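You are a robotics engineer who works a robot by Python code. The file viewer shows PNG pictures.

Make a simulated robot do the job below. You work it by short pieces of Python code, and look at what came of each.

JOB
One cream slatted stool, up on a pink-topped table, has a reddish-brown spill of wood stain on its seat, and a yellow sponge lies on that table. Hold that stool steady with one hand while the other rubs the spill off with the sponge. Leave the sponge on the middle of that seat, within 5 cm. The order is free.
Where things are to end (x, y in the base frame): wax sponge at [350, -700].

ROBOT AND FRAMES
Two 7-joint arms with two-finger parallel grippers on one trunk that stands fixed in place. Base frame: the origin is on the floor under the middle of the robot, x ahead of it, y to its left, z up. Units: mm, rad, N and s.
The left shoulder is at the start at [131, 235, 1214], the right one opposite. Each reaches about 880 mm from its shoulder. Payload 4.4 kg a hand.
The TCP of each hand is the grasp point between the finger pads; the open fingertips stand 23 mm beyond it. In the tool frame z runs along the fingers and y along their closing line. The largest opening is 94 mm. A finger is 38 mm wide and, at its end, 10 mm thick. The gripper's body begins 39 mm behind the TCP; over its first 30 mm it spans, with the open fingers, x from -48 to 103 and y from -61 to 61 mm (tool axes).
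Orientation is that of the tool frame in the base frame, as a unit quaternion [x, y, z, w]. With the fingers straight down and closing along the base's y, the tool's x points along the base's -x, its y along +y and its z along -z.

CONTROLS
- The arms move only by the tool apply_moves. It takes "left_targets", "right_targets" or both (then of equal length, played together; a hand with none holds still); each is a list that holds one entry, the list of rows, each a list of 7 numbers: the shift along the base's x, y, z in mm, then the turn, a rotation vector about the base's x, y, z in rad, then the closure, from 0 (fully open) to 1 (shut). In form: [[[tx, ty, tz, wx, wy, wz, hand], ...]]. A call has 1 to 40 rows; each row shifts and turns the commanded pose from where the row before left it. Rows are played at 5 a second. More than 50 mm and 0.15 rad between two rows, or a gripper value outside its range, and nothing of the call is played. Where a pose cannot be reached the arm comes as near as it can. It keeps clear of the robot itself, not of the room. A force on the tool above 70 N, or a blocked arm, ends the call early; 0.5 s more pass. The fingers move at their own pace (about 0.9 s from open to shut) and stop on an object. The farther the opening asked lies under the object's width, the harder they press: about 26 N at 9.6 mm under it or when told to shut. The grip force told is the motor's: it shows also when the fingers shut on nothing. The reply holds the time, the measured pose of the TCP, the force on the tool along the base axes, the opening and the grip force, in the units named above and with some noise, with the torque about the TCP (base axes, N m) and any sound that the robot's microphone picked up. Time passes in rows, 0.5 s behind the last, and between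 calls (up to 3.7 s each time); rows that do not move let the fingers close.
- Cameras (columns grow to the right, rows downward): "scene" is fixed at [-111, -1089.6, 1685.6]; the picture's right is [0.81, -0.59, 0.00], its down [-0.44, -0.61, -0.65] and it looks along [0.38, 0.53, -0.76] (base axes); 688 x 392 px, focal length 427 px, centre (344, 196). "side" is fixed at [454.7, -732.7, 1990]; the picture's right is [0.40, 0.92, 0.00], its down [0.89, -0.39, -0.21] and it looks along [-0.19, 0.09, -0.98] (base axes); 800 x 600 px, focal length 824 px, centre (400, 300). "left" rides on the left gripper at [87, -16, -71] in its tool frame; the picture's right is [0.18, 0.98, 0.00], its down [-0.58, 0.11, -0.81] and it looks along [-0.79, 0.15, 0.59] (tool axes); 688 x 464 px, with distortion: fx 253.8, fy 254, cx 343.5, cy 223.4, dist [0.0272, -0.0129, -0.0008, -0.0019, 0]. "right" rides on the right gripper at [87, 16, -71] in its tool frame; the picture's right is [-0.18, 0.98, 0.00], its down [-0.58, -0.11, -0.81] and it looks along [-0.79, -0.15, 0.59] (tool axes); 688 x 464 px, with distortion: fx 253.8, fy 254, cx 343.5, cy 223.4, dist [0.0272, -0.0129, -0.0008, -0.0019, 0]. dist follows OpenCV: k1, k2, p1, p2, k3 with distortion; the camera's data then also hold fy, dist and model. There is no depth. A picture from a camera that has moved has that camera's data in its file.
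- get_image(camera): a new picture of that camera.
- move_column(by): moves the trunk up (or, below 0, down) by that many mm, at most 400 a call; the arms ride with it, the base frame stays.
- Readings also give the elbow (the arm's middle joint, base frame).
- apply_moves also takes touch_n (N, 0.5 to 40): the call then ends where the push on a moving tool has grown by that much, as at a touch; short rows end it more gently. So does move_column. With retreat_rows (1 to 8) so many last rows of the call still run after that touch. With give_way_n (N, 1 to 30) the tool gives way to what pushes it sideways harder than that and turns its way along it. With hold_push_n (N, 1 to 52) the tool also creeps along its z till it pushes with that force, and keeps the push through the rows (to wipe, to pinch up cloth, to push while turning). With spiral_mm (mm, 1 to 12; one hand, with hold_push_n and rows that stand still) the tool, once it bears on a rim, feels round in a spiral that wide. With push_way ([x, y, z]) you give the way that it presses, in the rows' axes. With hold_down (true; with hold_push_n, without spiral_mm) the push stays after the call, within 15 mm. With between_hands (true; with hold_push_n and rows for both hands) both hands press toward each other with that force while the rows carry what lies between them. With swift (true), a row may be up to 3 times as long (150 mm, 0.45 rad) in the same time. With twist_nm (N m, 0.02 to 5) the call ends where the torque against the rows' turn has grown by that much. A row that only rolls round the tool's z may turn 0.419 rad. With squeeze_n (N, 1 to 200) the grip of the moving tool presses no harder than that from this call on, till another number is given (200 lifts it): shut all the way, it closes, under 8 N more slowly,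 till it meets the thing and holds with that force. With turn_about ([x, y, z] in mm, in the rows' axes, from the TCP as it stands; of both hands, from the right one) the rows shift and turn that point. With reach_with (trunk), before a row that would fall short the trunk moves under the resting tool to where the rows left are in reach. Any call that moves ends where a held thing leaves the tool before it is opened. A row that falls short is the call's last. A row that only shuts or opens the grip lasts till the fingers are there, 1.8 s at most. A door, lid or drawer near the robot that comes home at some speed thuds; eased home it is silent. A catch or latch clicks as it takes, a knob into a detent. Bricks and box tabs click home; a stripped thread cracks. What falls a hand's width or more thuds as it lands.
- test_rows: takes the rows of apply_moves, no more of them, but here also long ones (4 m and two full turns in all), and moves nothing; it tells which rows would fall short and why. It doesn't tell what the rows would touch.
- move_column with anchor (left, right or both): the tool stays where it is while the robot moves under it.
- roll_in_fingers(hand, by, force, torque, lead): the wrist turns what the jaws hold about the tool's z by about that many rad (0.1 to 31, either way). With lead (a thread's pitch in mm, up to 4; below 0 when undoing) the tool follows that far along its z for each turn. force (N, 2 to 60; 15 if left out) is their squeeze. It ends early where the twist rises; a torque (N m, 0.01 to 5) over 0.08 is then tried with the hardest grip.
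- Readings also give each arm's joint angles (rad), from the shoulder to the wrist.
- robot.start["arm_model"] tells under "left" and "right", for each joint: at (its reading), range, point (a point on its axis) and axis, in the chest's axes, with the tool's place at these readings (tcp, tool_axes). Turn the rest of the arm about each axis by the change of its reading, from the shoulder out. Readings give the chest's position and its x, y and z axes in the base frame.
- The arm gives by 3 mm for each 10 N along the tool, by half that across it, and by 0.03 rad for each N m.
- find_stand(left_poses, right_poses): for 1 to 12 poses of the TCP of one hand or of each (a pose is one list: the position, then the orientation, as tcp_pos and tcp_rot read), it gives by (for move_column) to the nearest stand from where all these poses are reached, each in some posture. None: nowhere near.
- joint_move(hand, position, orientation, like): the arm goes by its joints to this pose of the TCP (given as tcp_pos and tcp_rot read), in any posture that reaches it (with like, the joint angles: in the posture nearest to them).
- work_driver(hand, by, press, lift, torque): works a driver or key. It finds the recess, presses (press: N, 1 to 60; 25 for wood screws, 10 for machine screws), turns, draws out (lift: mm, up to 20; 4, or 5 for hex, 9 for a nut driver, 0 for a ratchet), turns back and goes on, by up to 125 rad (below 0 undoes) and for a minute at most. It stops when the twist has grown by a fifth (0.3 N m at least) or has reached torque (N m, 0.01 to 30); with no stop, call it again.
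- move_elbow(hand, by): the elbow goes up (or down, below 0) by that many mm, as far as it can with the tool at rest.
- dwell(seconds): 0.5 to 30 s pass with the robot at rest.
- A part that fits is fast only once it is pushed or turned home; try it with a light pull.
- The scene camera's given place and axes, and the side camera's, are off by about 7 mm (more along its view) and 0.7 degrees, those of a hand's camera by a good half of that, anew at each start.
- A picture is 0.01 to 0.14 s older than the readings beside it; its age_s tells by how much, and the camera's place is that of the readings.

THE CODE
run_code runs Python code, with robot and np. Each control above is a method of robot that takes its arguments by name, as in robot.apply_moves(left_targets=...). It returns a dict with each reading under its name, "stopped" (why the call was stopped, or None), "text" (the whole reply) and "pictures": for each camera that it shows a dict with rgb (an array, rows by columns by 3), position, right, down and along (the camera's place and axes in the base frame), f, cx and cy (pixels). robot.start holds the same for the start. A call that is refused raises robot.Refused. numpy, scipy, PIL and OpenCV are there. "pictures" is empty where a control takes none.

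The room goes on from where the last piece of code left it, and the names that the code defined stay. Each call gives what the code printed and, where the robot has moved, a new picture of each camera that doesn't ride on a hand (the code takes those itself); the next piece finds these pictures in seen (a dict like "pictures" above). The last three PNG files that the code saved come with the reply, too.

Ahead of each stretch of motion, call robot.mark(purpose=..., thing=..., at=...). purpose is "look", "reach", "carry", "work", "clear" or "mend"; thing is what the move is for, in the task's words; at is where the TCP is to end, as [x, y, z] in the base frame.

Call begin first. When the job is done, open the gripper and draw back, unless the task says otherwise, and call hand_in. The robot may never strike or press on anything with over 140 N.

Request:
begin()

```text
The code runs in /workdir/runs/start0.
clock: 0.0
left_tcp_pos: [458.5, -32.4, 1329.0]
left_tcp_rot: [0.0, 1.0, 0.0, 0.0]
left_wrist_force: [-0.4, 0.6, -1.2]
left_moment: [0.01, 0.0, 0.02]
left_finger_gap: 94.1
left_grip_force: 0.1
left_joint angles: [2.033, 0.646, -0.864, 1.772, -1.129, 1.965, -1.41]
left_elbow: [478.5, 282.4, 1345.8]
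right_tcp_pos: [331.9, -412.1, 1237.9]
right_tcp_rot: [0.0, 1.0, 0.0, 0.0]
right_wrist_force: [-0.3, 0.3, 0.6]
right_moment: [0.01, 0.03, 0.02]
right_finger_gap: 94.0
right_grip_force: 0.0
right_joint angles: [1.11, 2.505, -0.679, 2.353, -0.805, 1.422, -2.798]
right_elbow: [-3.2, -508.3, 1428.8]
trunk travel left (down, up): [-201.0, 187.0]
chest position: [85.8, -0.4, 1193.0]
chest axes: [[0.977, 0.0, -0.2134], [0.0, 1.0, 0.0], [0.2134, 0.0, 0.977]]
at 0 s; pictures: scene, side
```

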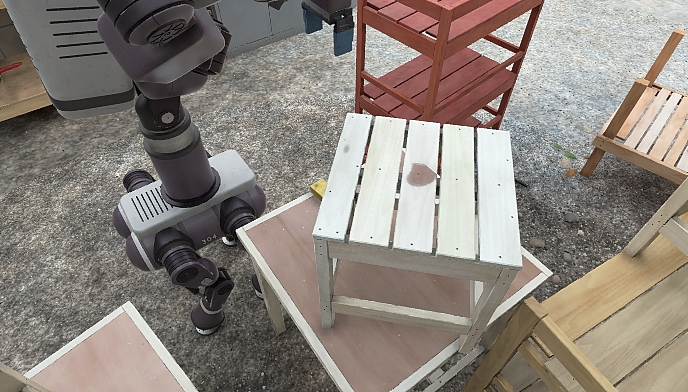

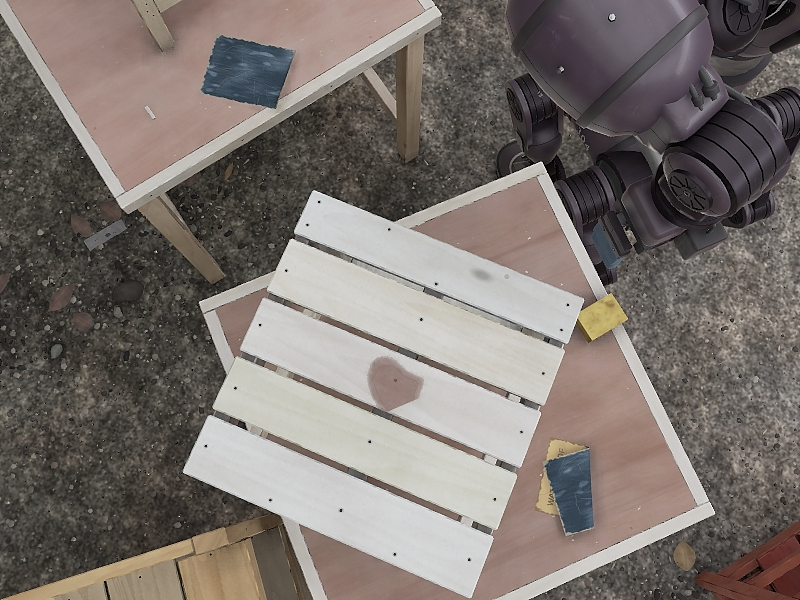

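```python
from PIL import Image
import json
s=robot.start
print(s.keys())
print(s['arm_model'])
P=s['pictures']
for k,v in P.items():
    print(k,{a:b for a,b in v.items() if a!='rgb'})
def save(name,rgb,box=None,z=2):
    im=Image.fromarray(np.asarray(rgb).astype(np.uint8))
    if box: im=im.crop(box)
    im=im.resize((int(im.width*z),int(im.height*z)),Image.LANCZOS)
    im.save(name)
save('scene.png',P['scene']['rgb'],(220,80,580,392),4)
save('side.png',P['side']['rgb'],(160,140,740,600),2.5)
```

```text
dict_keys(['stopped', 'text', 'clock', 'left_tcp_pos', 'left_tcp_rot', 'left_wrist_force', 'left_moment', 'left_finger_gap', 'left_grip_force', 'left_joint angles', 'left_elbow', 'right_tcp_pos', 'right_tcp_rot', 'right_wrist_force', 'right_moment', 'right_finger_gap', 'right_grip_force', 'right_joint angles', 'right_elbow', 'trunk travel left (down, up)', 'chest position', 'chest axes', 'pictures', 'arm_model'])
{'left': {'at': [2.03401, 0.64595, -0.86394, 1.77081, -1.12836, 1.96594, -1.41075], 'range': [[-1.15192, 2.96706], [-0.40143, 2.56563], [-2.56563, 2.56563], [0.03491, 2.51327], [-2.86234, 2.86234], [-2.00713, 2.00713], [-3.00197, 3.00197]], 'point': [[20.0, 170.8, 0.0], [39.5, 235.4, 30.2], [134.1, 257.9, 86.6], [352.8, 282.0, 232.5], [353.6, 181.9, 289.0], [300.6, -32.3, 370.1], [312.3, -32.3, 316.4]], 'axis': [[0.0, -0.9553, -0.2955], [-0.4469, -0.2644, 0.8547], [-0.8416, -0.1997, -0.5018], [0.5368, -0.4117, -0.7365], [0.2256, 0.9111, -0.3449], [0.9645, -0.159, 0.2107], [-0.2134, 0.0001, 0.977]], 'slides': [False, False, False, False, False, False, False], 'tcp': [335.1, -32.3, 211.8], 'tool_axes': [[-0.977, -0.0004, -0.2134], [-0.0004, 1.0, -0.0002], [0.2134, -0.0001, -0.977]]}, 'right': {'at': [1.10951, 2.5049, -0.67911, 2.35183, -0.8046, 1.42175, -2.79846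], 'range': [[-1.15192, 2.96706], [-0.40143, 2.56563], [-2.56563, 2.56563], [0.03491, 2.51327], [-2.86234, 2.86234], [-2.00713, 2.00713], [-3.00197, 3.00197]], 'point': [[20.0, -170.8, 0.0], [39.6, -241.2, 11.6], [-20.0, -318.9, 66.6], [-133.7, -507.0, 212.8], [-23.7, -490.5, 242.2], [197.5, -412.1, 254.7], [209.2, -412.2, 200.9]], 'axis': [[0.0, -0.9553, 0.2955], [-0.4451, -0.2646, -0.8555], [-0.5305, -0.6917, 0.49], [-0.2818, 0.6891, 0.6677], [0.9413, 0.3335, 0.053], [-0.3295, 0.9414, -0.0721], [0.213, -0.0003, -0.9771]], 'slides': [False, False, False, False, False, False, False], 'tcp': [232.0, -412.2, 96.4], 'tool_axes': [[-0.9771, -0.0008, -0.213], [-0.0008, 1.0, -0.0004], [0.213, -0.0003, -0.9771]]}}
scene {'position': array([ -111. , -1089.6,  1685.6]), 'right': array([ 0.8105, -0.5857,  0.    ]), 'down': array([-0.4437, -0.614 , -0.6528]), 'along': array([ 0.3824,  0.5291, -0.7575]), 'f': 427.2, 'cx': 344.0, 'cy': 196.0, 'age_s': 0.078}
right {'position': array([ 246.7, -394.6, 1309.3]), 'right': array([ 0.1821,  0.9833, -0.0011]), 'down': array([ 0.5812, -0.1067,  0.8067]), 'along': array([ 0.7931, -0.1476, -0.591 ]), 'f': 253.8, 'cx': 343.5, 'cy': 223.4, 'fy': 254.0, 'dist': array([ 0.0272, -0.0129, -0.0008, -0.0019,  0.    ]), 'model': 'radial', 'age_s': 0.031}
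left {'position': array([ 372. ,  -48.1, 1399.4]), 'right': array([-1.845e-01,  9.828e-01,  1.000e-04]), 'down': array([0.5804, 0.1088, 0.8071]), 'along': array([ 0.7933,  0.149 , -0.5904]), 'f': 253.8, 'cx': 343.5, 'cy': 223.4, 'fy': 254.0, 'dist': array([ 0.0272, -0.0129, -0.0008, -0.0019,  0.    ]), 'model': 'radial', 'age_s': 0.041}
side {'position': array([ 454.7, -732.7, 1990. ]), 'right': array([0.4021, 0.9156, 0.    ]), 'down': array([ 0.8946, -0.393 , -0.2126]), 'along': array([-0.1946,  0.0855, -0.9771]), 'f': 824.2, 'cx': 400.0, 'cy': 300.0, 'age_s': 0.099}
at 0 s; pictures: scene.png, side.png
```

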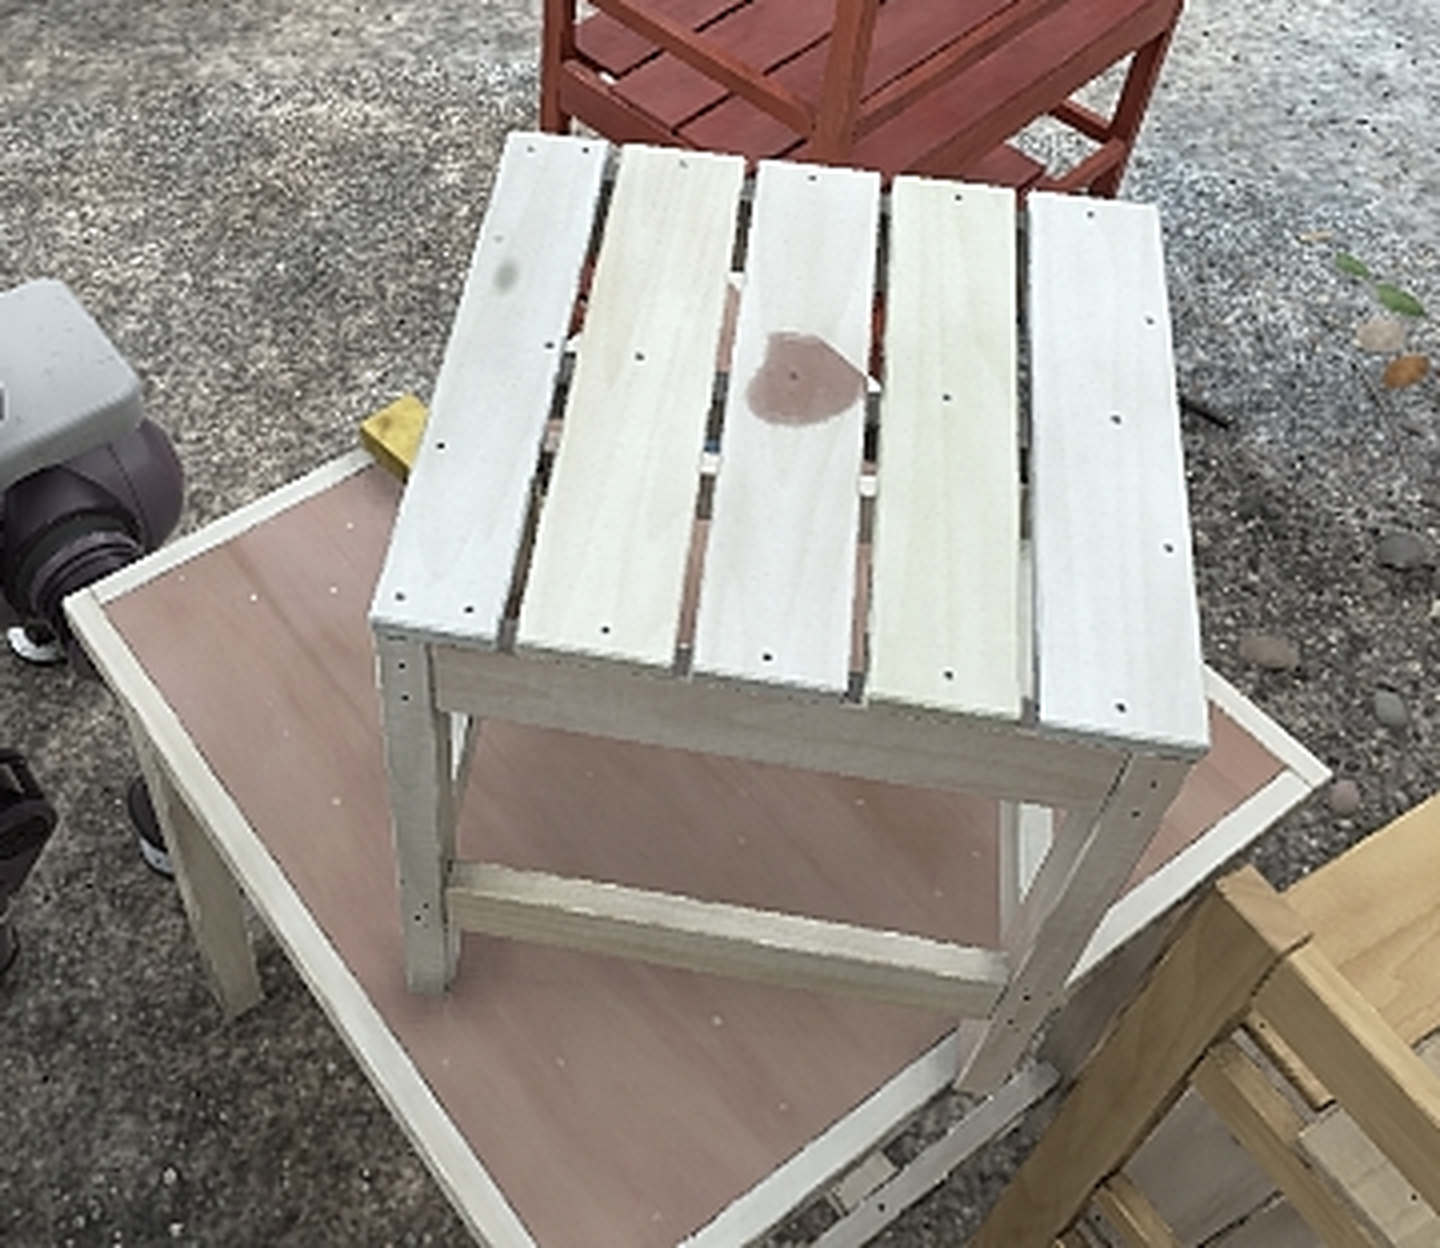

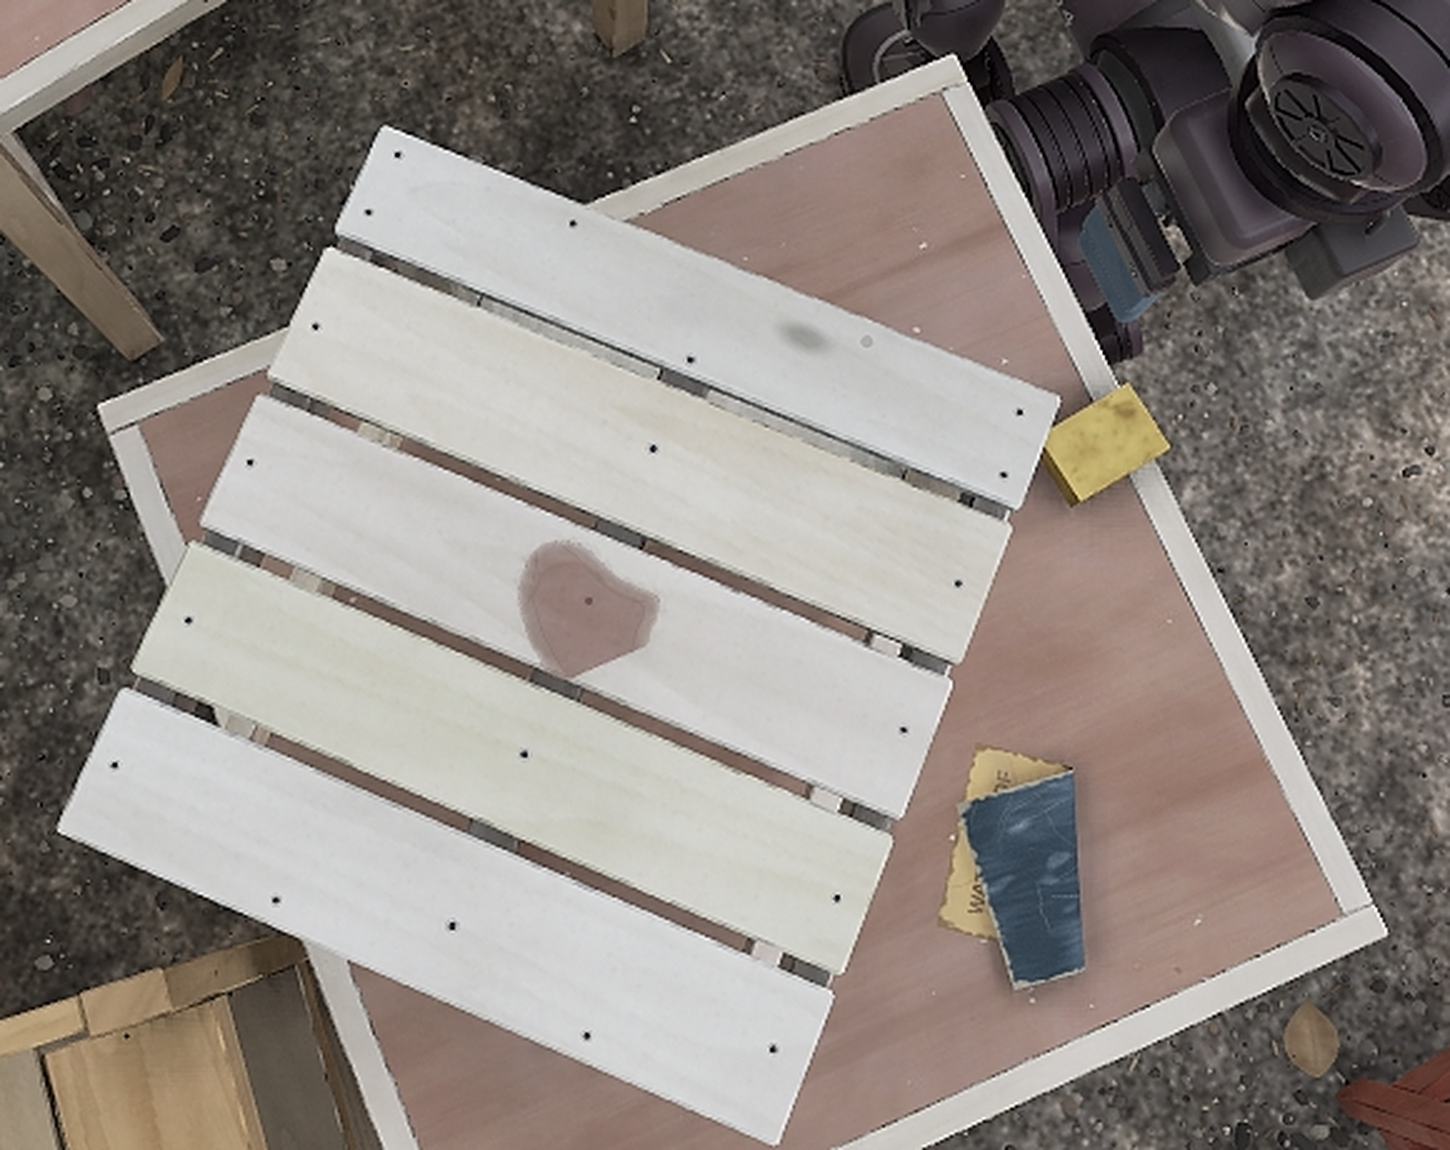

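```python
L0=robot.get_image(camera='left'); R0=robot.get_image(camera='right')
print(L0.keys())
for r in (L0,R0):
    for k,v in r['pictures'].items():
        print(k,{a:b for a,b in v.items() if a!='rgb'})
        save(k+'.png',v['rgb'],None,2)
```

```text
dict_keys(['stopped', 'text', 'taken', 'pictures'])
left {'position': array([ 372. ,  -48.1, 1399.4]), 'right': array([-1.845e-01,  9.828e-01,  1.000e-04]), 'down': array([0.5804, 0.1088, 0.8071]), 'along': array([ 0.7933,  0.149 , -0.5904]), 'f': 253.8, 'cx': 343.5, 'cy': 223.4, 'fy': 254.0, 'dist': array([ 0.0272, -0.0129, -0.0008, -0.0019,  0.    ]), 'model': 'radial', 'age_s': 0.041}
right {'position': array([ 246.7, -394.6, 1309.3]), 'right': array([ 0.1821,  0.9833, -0.0011]), 'down': array([ 0.5812, -0.1067,  0.8067]), 'along': array([ 0.7931, -0.1476, -0.591 ]), 'f': 253.8, 'cx': 343.5, 'cy': 223.4, 'fy': 254.0, 'dist': array([ 0.0272, -0.0129, -0.0008, -0.0019,  0.    ]), 'model': 'radial', 'age_s': 0.031}
at 0 s; pictures: left.png, right.png
```

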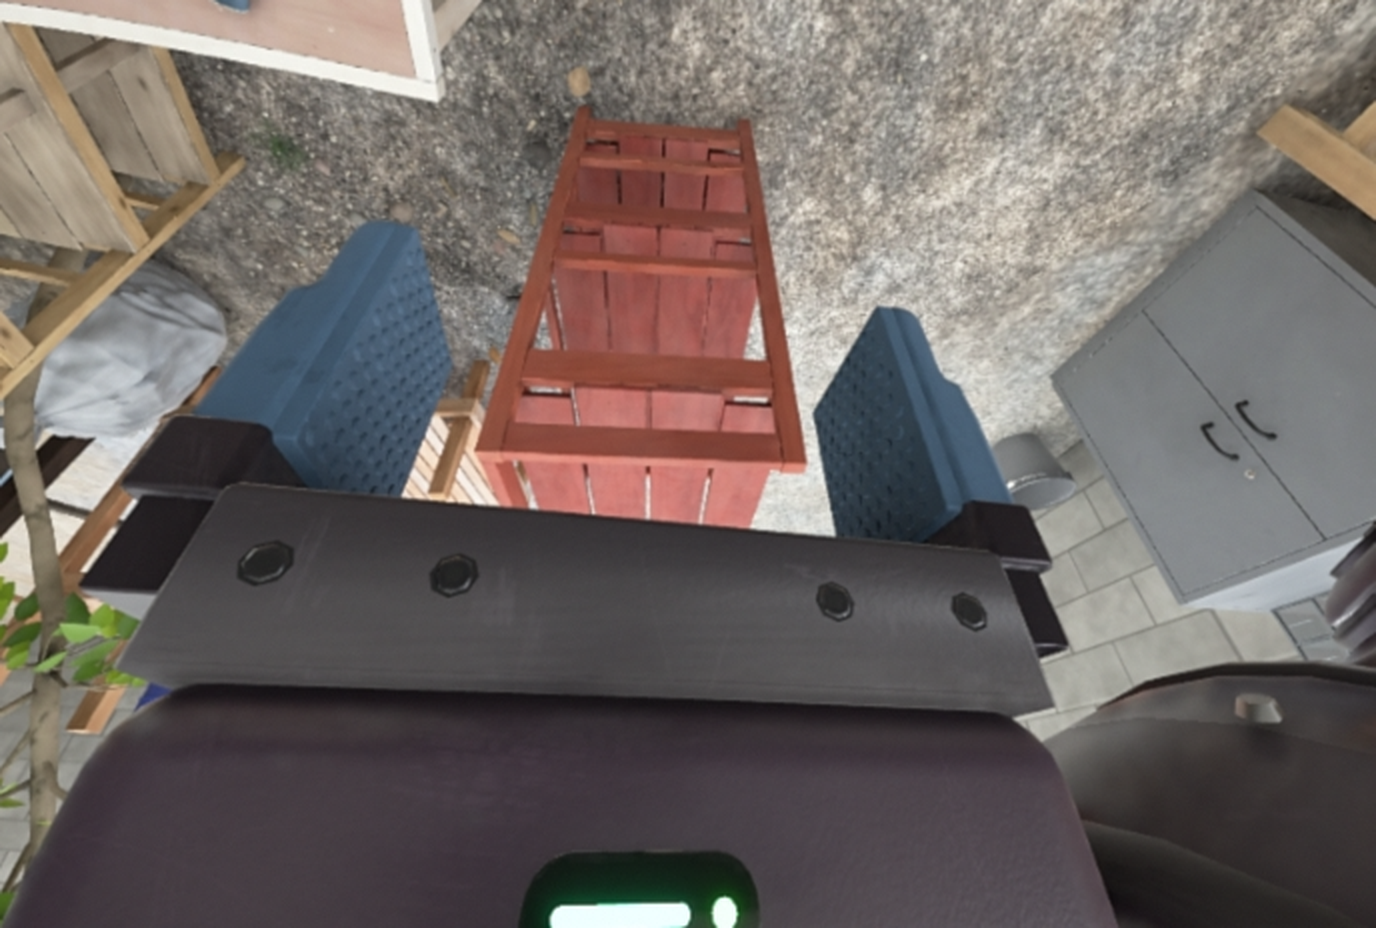

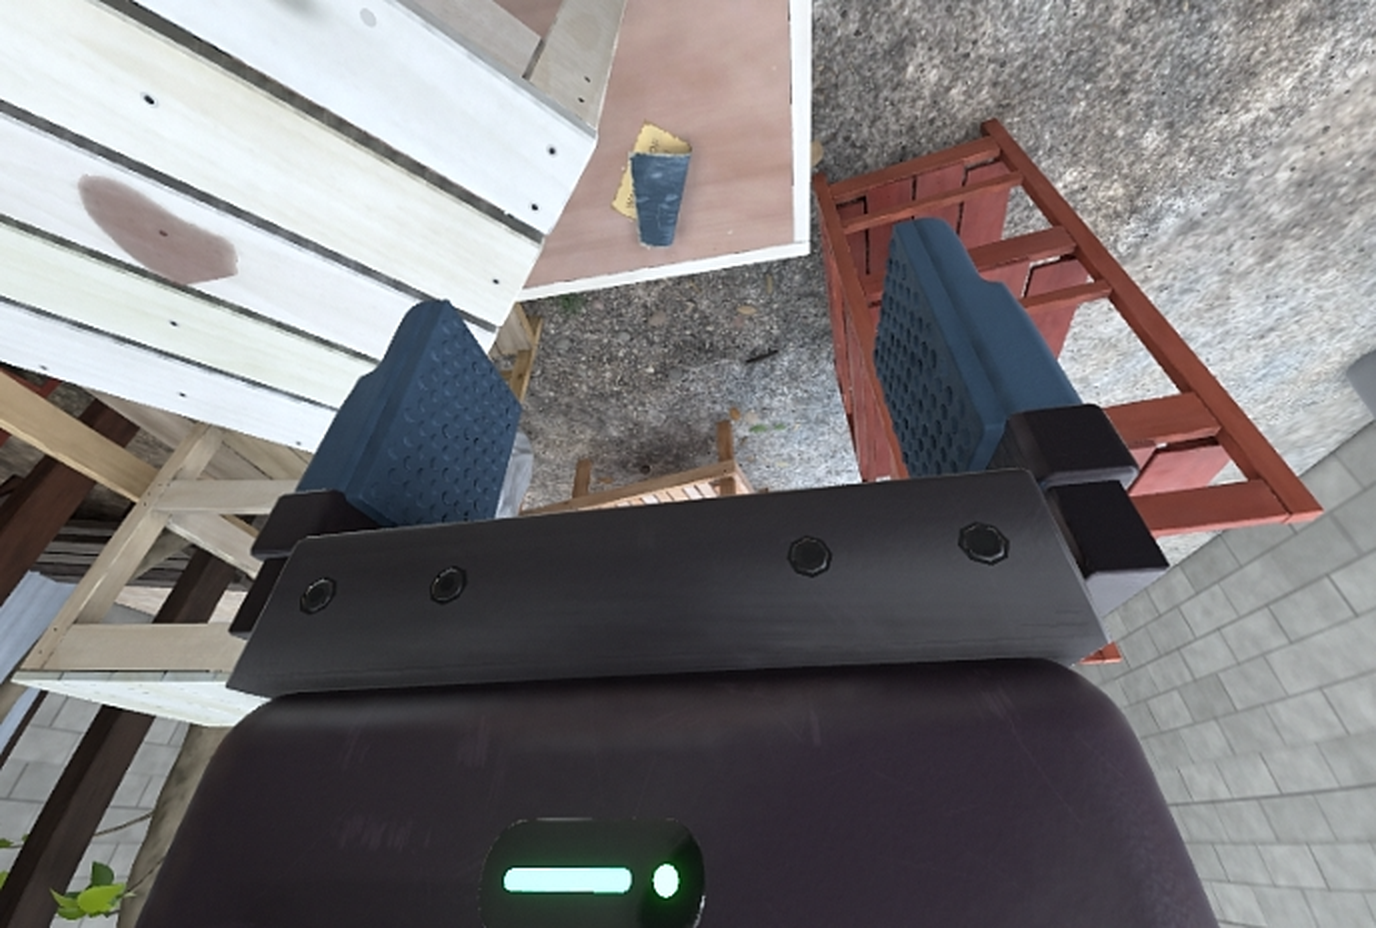

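```python
import cv2
from scipy.spatial.transform import Rotation as Rot
np.set_printoptions(precision=1,suppress=True)
def ray(c,u,v):
    if 'dist' in c:
        K=np.array([[c['f'],0,c['cx']],[0,c['fy'],c['cy']],[0,0,1.]])
        x,y=cv2.undistortPoints(np.array([[[u,v]]],float),K,np.array(c['dist']))[0,0]
    else:
        x,y=(u-c['cx'])/c['f'],(v-c['cy'])/c['f']
    d=x*np.array(c['right'])+y*np.array(c['down'])+np.array(c['along'])
    return np.array(c['position'],float),d/np.linalg.norm(d)
def tri(*rs):
    A=np.zeros((3,3));b=np.zeros(3)
    for o,d in rs:
        M=np.eye(3)-np.outer(d,d);A+=M;b+=M@o
    p=np.linalg.solve(A,b)
    return p,np.array([np.linalg.norm(np.cross(p-o,d)) for o,d in rs])
def onz(r,z):
    o,d=r;return o+d*(z-o[2])/d[2]
def proj(c,p):
    q=np.array(p,float)-c['position'];x,y,z=q@c['right'],q@c['down'],q@c['along']
    if 'dist' in c:
        K=np.array([[c['f'],0,c['cx']],[0,c['fy'],c['cy']],[0,0,1.]])
        return cv2.projectPoints(np.array([[x,y,z]]),np.zeros(3),np.zeros(3),K,np.array(c['dist']))[0].ravel()
    return np.array([c['cx']+c['f']*x/z,c['cy']+c['f']*y/z])
sd=lambda u,v:ray(P['side'],160+u/2.5,140+v/2.5)
sc=lambda u,v:ray(P['scene'],220+u/4,80+v/4)
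rr=lambda u,v:ray(R0['pictures']['right'],u/2,v/2)
ll=lambda u,v:ray(L0['pictures']['left'],u/2,v/2)
print('A',tri(sd(384,126),sc(371,618)))
print('B',tri(sd(1060,397),sc(511,132),rr(597,133)))
print('C',tri(sd(779,1143),sc(1158,207)))
print('D',tri(sd(58,828),sc(1209,748)))
print('nail stain',tri(sd(589,601),sc(794,376),rr(162,233)))
print('nail 2',tri(sd(653,449),sc(640,357),rr(150,99)))
print('nail 4',tri(sd(524,754),sc(947,398),rr(174,323)))
print('nail B',tri(sd(1019,412),sc(530,149),rr(552,151)))
print('nail B2',tri(sd(1003,475),sc(585,150),rr(535,207)))
print('table c',tri(sd(955,55),sc(65,600)))
print('table c2',tri(sd(1388,930),rr(808,250),ll(440,98)))
print('sponge',tri(sd(1128,383),sc(360,428)),tri(sd(1170,445),sc(411,394)))
print('paper',tri(sd(1073,768),rr(691,153)),tri(sd(1084,970),rr(673,245)))
save('a.png',P['side']['rgb'],(550,270,660,360),10)
save('b.png',P['scene']['rgb'],(290,160,350,220),14)
```

```text
A (array([ 106.1, -692.2, 1058.7]), array([0.7, 0.7]))
B (array([ 350.9, -455.3, 1060.1]), array([ 2.8,  8. , 10.2]))
C (array([ 599.6, -716.6, 1069.2]), array([5., 5.]))
D (array([ 352.8, -953.2, 1060.6]), array([5.3, 5.3]))
nail stain (array([ 352.6, -694.4, 1061.4]), array([1.1, 6.4, 6.4]))
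nail 2 (array([ 299.6, -638.4, 1061. ]), array([0.9, 5.5, 6.3]))
nail 4 (array([ 404.5, -749. , 1060.1]), array([2.1, 7. , 5.8]))
nail B (array([ 350.6, -476.8, 1063.3]), array([2.2, 6. , 7.7]))
nail B2 (array([ 374.6, -496.2, 1062.9]), array([1.8, 6.9, 8.1]))
table c (array([  68.3, -298.7,  666.6]), array([0.4, 0.4]))
table c2 (array([ 694.2, -303. ,  656. ]), array([5.6, 3.5, 3.7]))
sponge (array([ 324.2, -304.5,  695.2]), array([1.3, 1.3])) (array([ 372.7, -301.7,  702. ]), array([2.7, 2.7]))
paper (array([ 528.4, -440.7,  669.1]), array([1.8, 1.8])) (array([ 642.8, -487.8,  664.6]), array([0.6, 0.6]))
at 0 s; pictures: a.png, b.png
```

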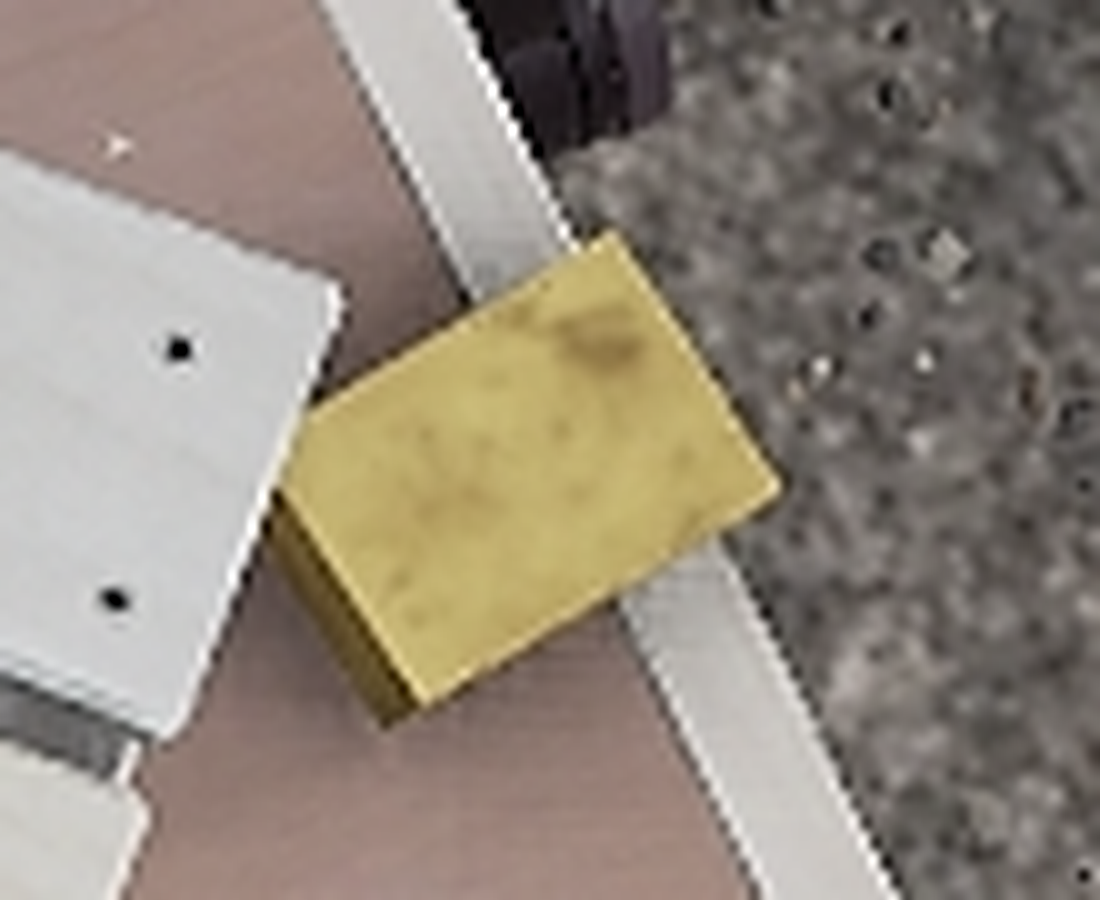

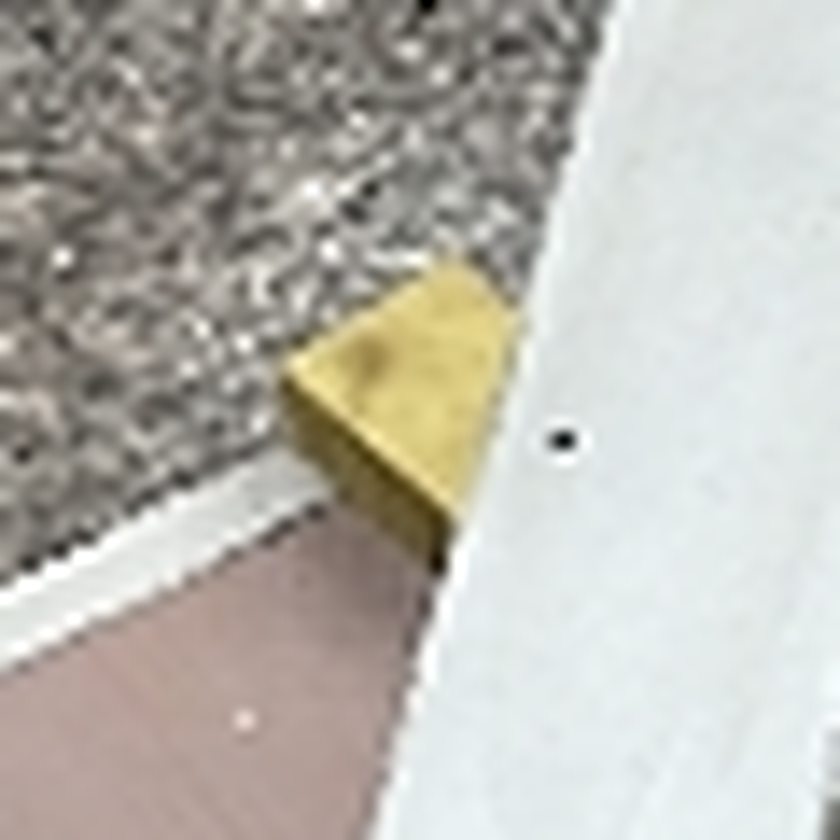

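```python
from scipy.optimize import least_squares
cams={'side':P['side'],'scene':P['scene'],'right':R0['pictures']['right'],'left':L0['pictures']['left']}
def S(u,v): return ('side',160+u/2.5-0.5,140+v/2.5-0.5)
def C(u,v): return ('scene',220+u/4-0.5,80+v/4-0.5)
def Rr(u,v): return ('right',u/2-0.5,v/2-0.5)
def Ll(u,v): return ('left',u/2-0.5,v/2-0.5)
obs={
'A':([S(384,126),C(371,618)],'seat'),
'B':([S(1060,397),C(511,132),Rr(597,135)],'seat'),
'C':([S(779,1143),C(1158,207)],'seat'),
'D':([S(58,828),C(1209,748)],'seat'),
'n3':([S(589,601),C(794,376),Rr(162,233)],'seat'),
'n2':([S(653,449),C(640,357),Rr(150,99)],'seat'),
'n4':([S(524,754),C(947,398),Rr(174,323)],'seat'),
'n1':([S(690,359),C(550,345)],'seat'),
'n5':([S(452,926),C(1116,419)],'seat'),
'b1':([S(1019,412),C(530,149),Rr(552,151)],'seat'),
'b2':([S(1003,475),C(585,150),Rr(535,207)],'seat'),
'b3':([S(958,583),C(683,163),Rr(496,282)],'seat'),
'b4':([S(903,730),C(812,177)],'seat'),
'b5':([S(837,898),C(958,197)],'seat'),
'b6':([S(772,1049),C(1090,214),Rr(299,443)],'seat'),
'a1':([S(398,155),C(400,597)],'seat'),
'a2':([S(368,212),C(469,609)],'seat'),
'a3':([S(315,326),C(605,630)],'seat'),
'a4':([S(250,462),C(767,657)],'seat'),
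'a5':([S(188,620),C(948,675)],'seat'),
'a6':([S(114,765),C(1120,707)],'seat'),
'e1':([S(573,223),C(440,446)],'seat'),
'e2':([S(276,900),C(1168,548),Rr(44,368)],'seat'),
'e3':([S(587,1036),C(1149,321),Rr(182,395)],'seat'),
't1':([S(955,55),C(65,600)],'table'),
't2':([S(1388,930),Rr(808,252),Ll(438,99)],'table'),
'p1':([S(1073,768),Rr(691,153)],None),
'p2':([S(1084,970),Rr(673,245)],None),
's1':([('side',550+61.5-.5,270+22.8-.5),('scene',290+280/14-.5,160+362/14-.5)],'sp'),
's2':([('side',550+78.5-.5,270+48.8-.5),('scene',290+457/14-.5,160+255/14-.5)],'sp'),
}
def adj(c,d):
    c=dict(c);R=Rot.from_rotvec(d[3:]).as_matrix()
    c['position']=np.array(c['position'])+d[:3]
    for k in('right','down','along'):c[k]=R@np.array(c[k])
    return c
names=list(obs);cn=list(cams)
X0=np.array([tri(*[ray(cams[c],u,v) for c,u,v in obs[n][0]])[0] for n in names])
def res(x):
    d=x[:24].reshape(4,6);zs=dict(zip(['seat','table','sp'],x[24:27]));X=x[27:].reshape(-1,3)
    cc={k:adj(cams[k],d[i]) for i,k in enumerate(cn)}
    r=[]
    for i,k in enumerate(cn):
        s_=1 if i<2 else .55
        r+=list(d[i,:3]/(5*s_))+list(d[i,3:]/(0.008*s_))
    for n,p in zip(names,X):
        for c,u,v in obs[n][0]: r+=list((proj(cc[c],p)-[u,v])/0.5)
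        if obs[n][1]: r.append((p[2]-zs[obs[n][1]])/1.0)
    return np.array(r)
sol=least_squares(res,np.r_[np.zeros(24),1060,660,698,X0.ravel()],x_scale='jac',loss='soft_l1')
x=sol.x;d=x[:24].reshape(4,6);print(d[:,:3],np.degrees(d[:,3:]),x[24:27],np.abs(sol.fun).max())
CC={k:adj(cams[k],d[i]) for i,k in enumerate(cn)}
XX=dict(zip(names,x[27:].reshape(-1,3)))
for n in names:print(n,XX[n])
zs,zt,zp=x[24:27]
for u,v in[(615,228),(785,488),(425,705)]: print('sp',onz(ray(CC['side'],550+u/10-.5,270+v/10-.5),zp))
print('sp bottom',onz(ray(CC['side'],550+38.7-.5,270+73-.5),zt))
save('a.png',R0['pictures']['right']['rgb'],(180,0,360,140),7)
save('b.png',P['scene']['rgb'],(0,0,400,340),3.5)
save('c.png',P['side']['rgb'],(480,0,800,320),4)
```

```text
[[ -4.9  -1.4   3.1]
 [  1.2   1.3 -13. ]
 [  0.5  -1.3   1. ]
 [  0.2   1.3  -0.3]] [[-0.2 -0.   0.2]
 [-0.2  0.4  0.3]
 [ 0.1  0.  -0.2]
 [ 0.2 -0.   0.1]] [1055.6  657.5  684.6] 115.3240693764642
A [  97.6 -697.4 1055.1]
B [ 345.2 -457.5 1052.7]
C [ 594.5 -715.8 1055.1]
D [ 345.  -955.6 1054.9]
n3 [ 346.6 -697.9 1056.4]
n2 [ 293.6 -642.4 1055.4]
n4 [ 398.4 -751.8 1055.7]
n1 [ 261.3 -609.4 1055.7]
n5 [ 454.2 -810.1 1055.7]
b1 [ 345.3 -479.3 1055.5]
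b2 [ 369.1 -498.9 1055.5]
b3 [ 406.3 -539.8 1056.1]
b4 [ 456.1 -591.1 1055.9]
b5 [ 510.9 -649.2 1055.5]
b6 [ 557.3 -702.3 1055.6]
a1 [ 113.9 -696.5 1055.6]
a2 [ 134.8 -720.3 1055.9]
a3 [ 176.6 -764.1 1055.9]
a4 [ 224.9 -815.9 1055.8]
a5 [ 281.7 -868.4 1055.9]
a6 [ 329.2 -922.2 1055.8]
e1 [ 178.5 -633.2 1055.6]
e2 [ 413.3 -877.2 1055.8]
e3 [ 520.  -774.4 1055.4]
t1 [  57.4 -302.   657.4]
t2 [ 692.3 -304.9  657.6]
p1 [ 522.9 -445.   675.7]
p2 [ 636.6 -492.1  670.3]
s1 [ 314.4 -304.4  684.7]
s2 [ 364.1 -298.8  684.6]
sp [ 314.5 -304.4  684.6]
sp [ 364.  -298.5  684.6]
sp [ 372.7 -367.6  684.6]
sp bottom [ 372.3 -367.5  657.5]
at 0 s; pictures: a.png, b.png, c.png
```

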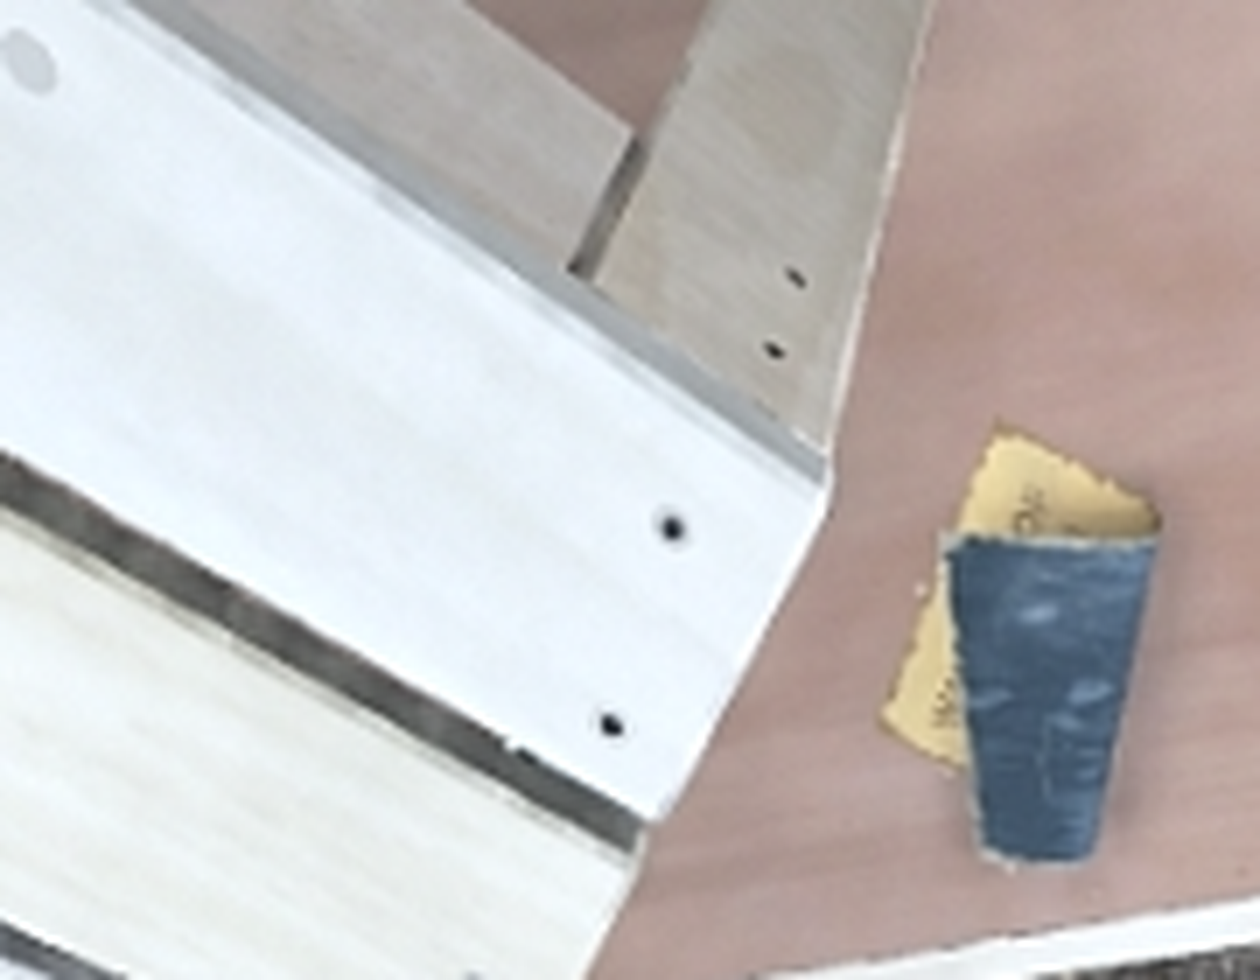

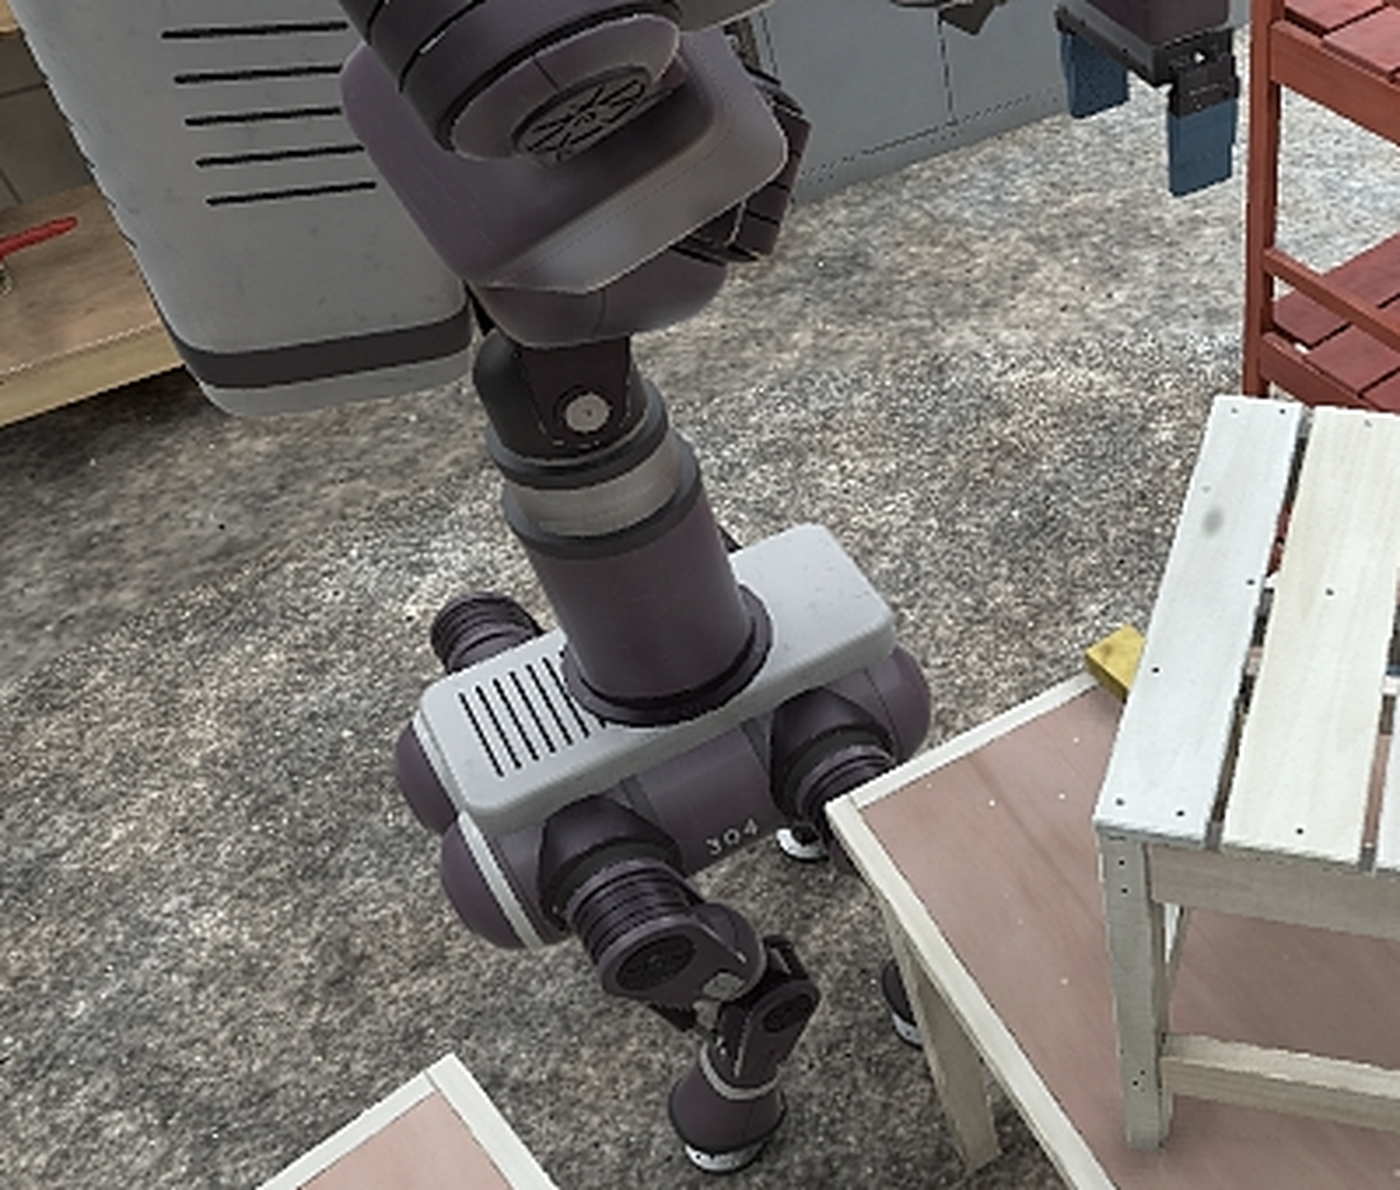

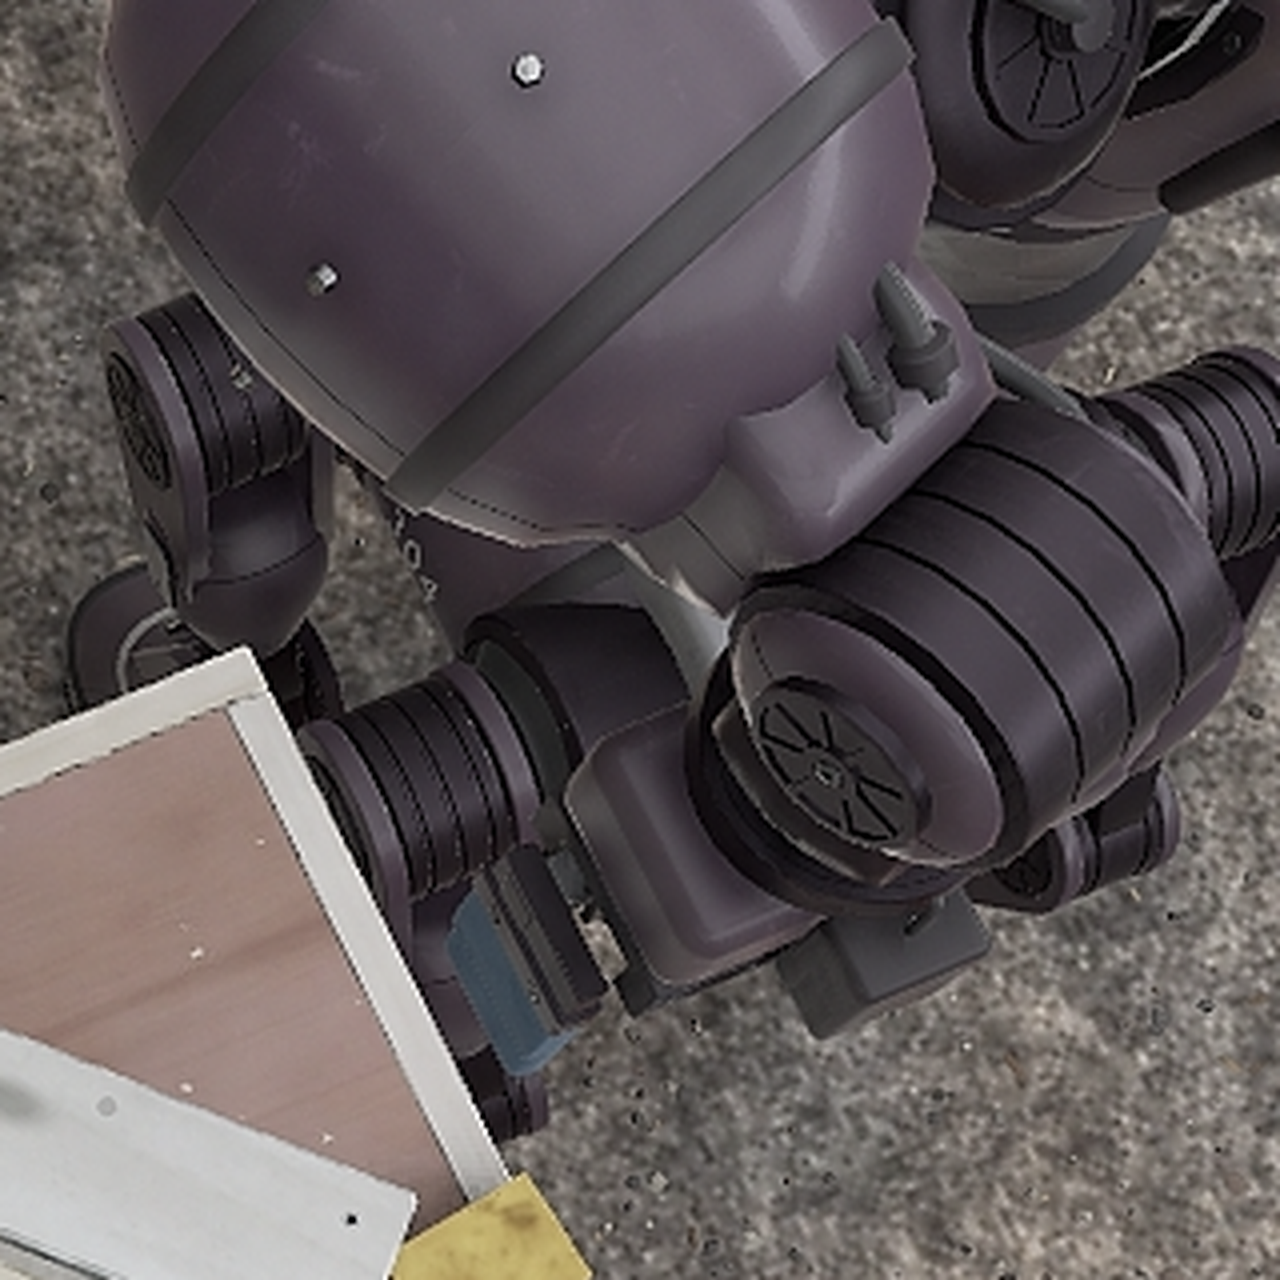

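```python
for n in names:
    for c,u,v in obs[n][0]:
        e=proj(CC[c],XX[n])-[u,v]
        if np.abs(e).max()>1.5: print(n,c,e)
obs['b6']=(obs['b6'][0][:2],'seat');obs['e2']=(obs['e2'][0][:2],'seat');obs['e3']=(obs['e3'][0][:2],'seat')
for n in ['b6','e2','e3','n5','a6']:print(n,2*proj(CC['right'],XX[n]))
obs['e3'][0].append(Rr(299,443));obs['n5'][0].append(Rr(182,395))
obs['B']=(obs['B'][0][:2],'seat')
sol=least_squares(res,sol.x,x_scale='jac',loss='soft_l1')
x=sol.x;d=x[:24].reshape(4,6);print(d[:,:3],np.degrees(d[:,3:]),x[24:27],np.abs(sol.fun).max())
CC={k:adj(cams[k],d[i]) for i,k in enumerate(cn)}
XX=dict(zip(names,x[27:].reshape(-1,3)))
zs,zt,zp=x[24:27]
for n in 'A B C D n3 s1 s2'.split():print(n,XX[n])
AM=s['arm_model']
def fk(h,q,cp=None,ca=None):
    m=AM[h];cp=np.array(s['chest position'] if cp is None else cp);ca=np.array(s['chest axes'] if ca is None else ca).T
    R=np.eye(3);t=np.zeros(3);pts=[];ax=[]
    for i in range(7):
        p=np.array(m['point'][i]);a=np.array(m['axis'][i]);a=a/np.linalg.norm(a)
        pts.append(R@p+t);ax.append(R@a)
        Ri=Rot.from_rotvec(a*(q[i]-m['at'][i])).as_matrix()
        t=t+R@(p-Ri@p);R=R@Ri
    tcp=R@np.array(m['tcp'])+t;T=R@np.array(m['tool_axes']).T
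    return cp+ca@tcp,ca@T,cp+np.array(pts)@ca.T,np.array(ax)@ca.T
for h in('left','right'):
    a=fk(h,s[h+'_joint angles']);print(a[0],a[1],a[2])
print(robot.test_rows(right_targets=[[[10,100,-100,0,0,-1.45,0],[0,0,-300,0,0,0,0],[0,-24,-148,0,0,0,0]]])['text'])
```

```text
B right [-0.1  1.8]
b6 right [53.5  7.3]
e3 right [57.7 23. ]
b6 [404.9 456.5]
e2 [ 42.5 364.9]
e3 [296.3 440. ]
n5 [180.7 392.2]
a6 [-156.2  278.5]
[[ -3.8   0.9   4.6]
 [  0.4   0.8 -12.2]
 [  0.8  -1.6   0.7]
 [  0.    0.9  -0.3]] [[-0.3  0.   0.3]
 [-0.2  0.3  0.4]
 [ 0.   0.1 -0.3]
 [ 0.1  0.   0. ]] [1056.4  659.1  687.1] 2.442474393118713
A [  97.3 -697.7 1055.9]
B [ 346.1 -458.7 1055.9]
C [ 594.7 -715.5 1055.9]
D [ 345.3 -955.9 1055.7]
n3 [ 346.4 -697.8 1056.9]
s1 [ 313.9 -305.9  687.2]
s2 [ 363.4 -300.2  687.1]
[ 458.4  -32.7 1327.9] [[-1. -0. -0.]
 [-0.  1. -0.]
 [ 0. -0. -1.]] [[ 105.3  170.4 1188.7]
 [ 130.8  235.  1214.1]
 [ 235.3  257.5 1248.9]
 [ 480.2  281.7 1344.5]
 [ 493.   181.6 1399.5]
 [ 458.4  -32.6 1489.9]
 [ 458.4  -32.7 1435. ]]
[ 332.8 -412.4 1237.5] [[-1. -0. -0.]
 [-0.  1. -0.]
 [ 0. -0. -1.]] [[ 105.3 -171.2 1188.7]
 [ 127.  -241.6 1195.9]
 [  80.5 -319.3 1262.3]
 [   0.5 -507.4 1429.4]
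 [ 114.2 -490.8 1434.6]
 [ 332.9 -412.2 1399.6]
 [ 332.9 -412.3 1344.5]]
right hand would fall short: row 1, 2, 3 (row 1: joint 2, 4 at its end (1 is at the shoulder); short by 52.0 mm and 0.524 rad; another posture of the arm reaches the last pose; with reach_with the robot looks for a place from which the rows are in reach)
at 0 s; pictures: scene, side
```

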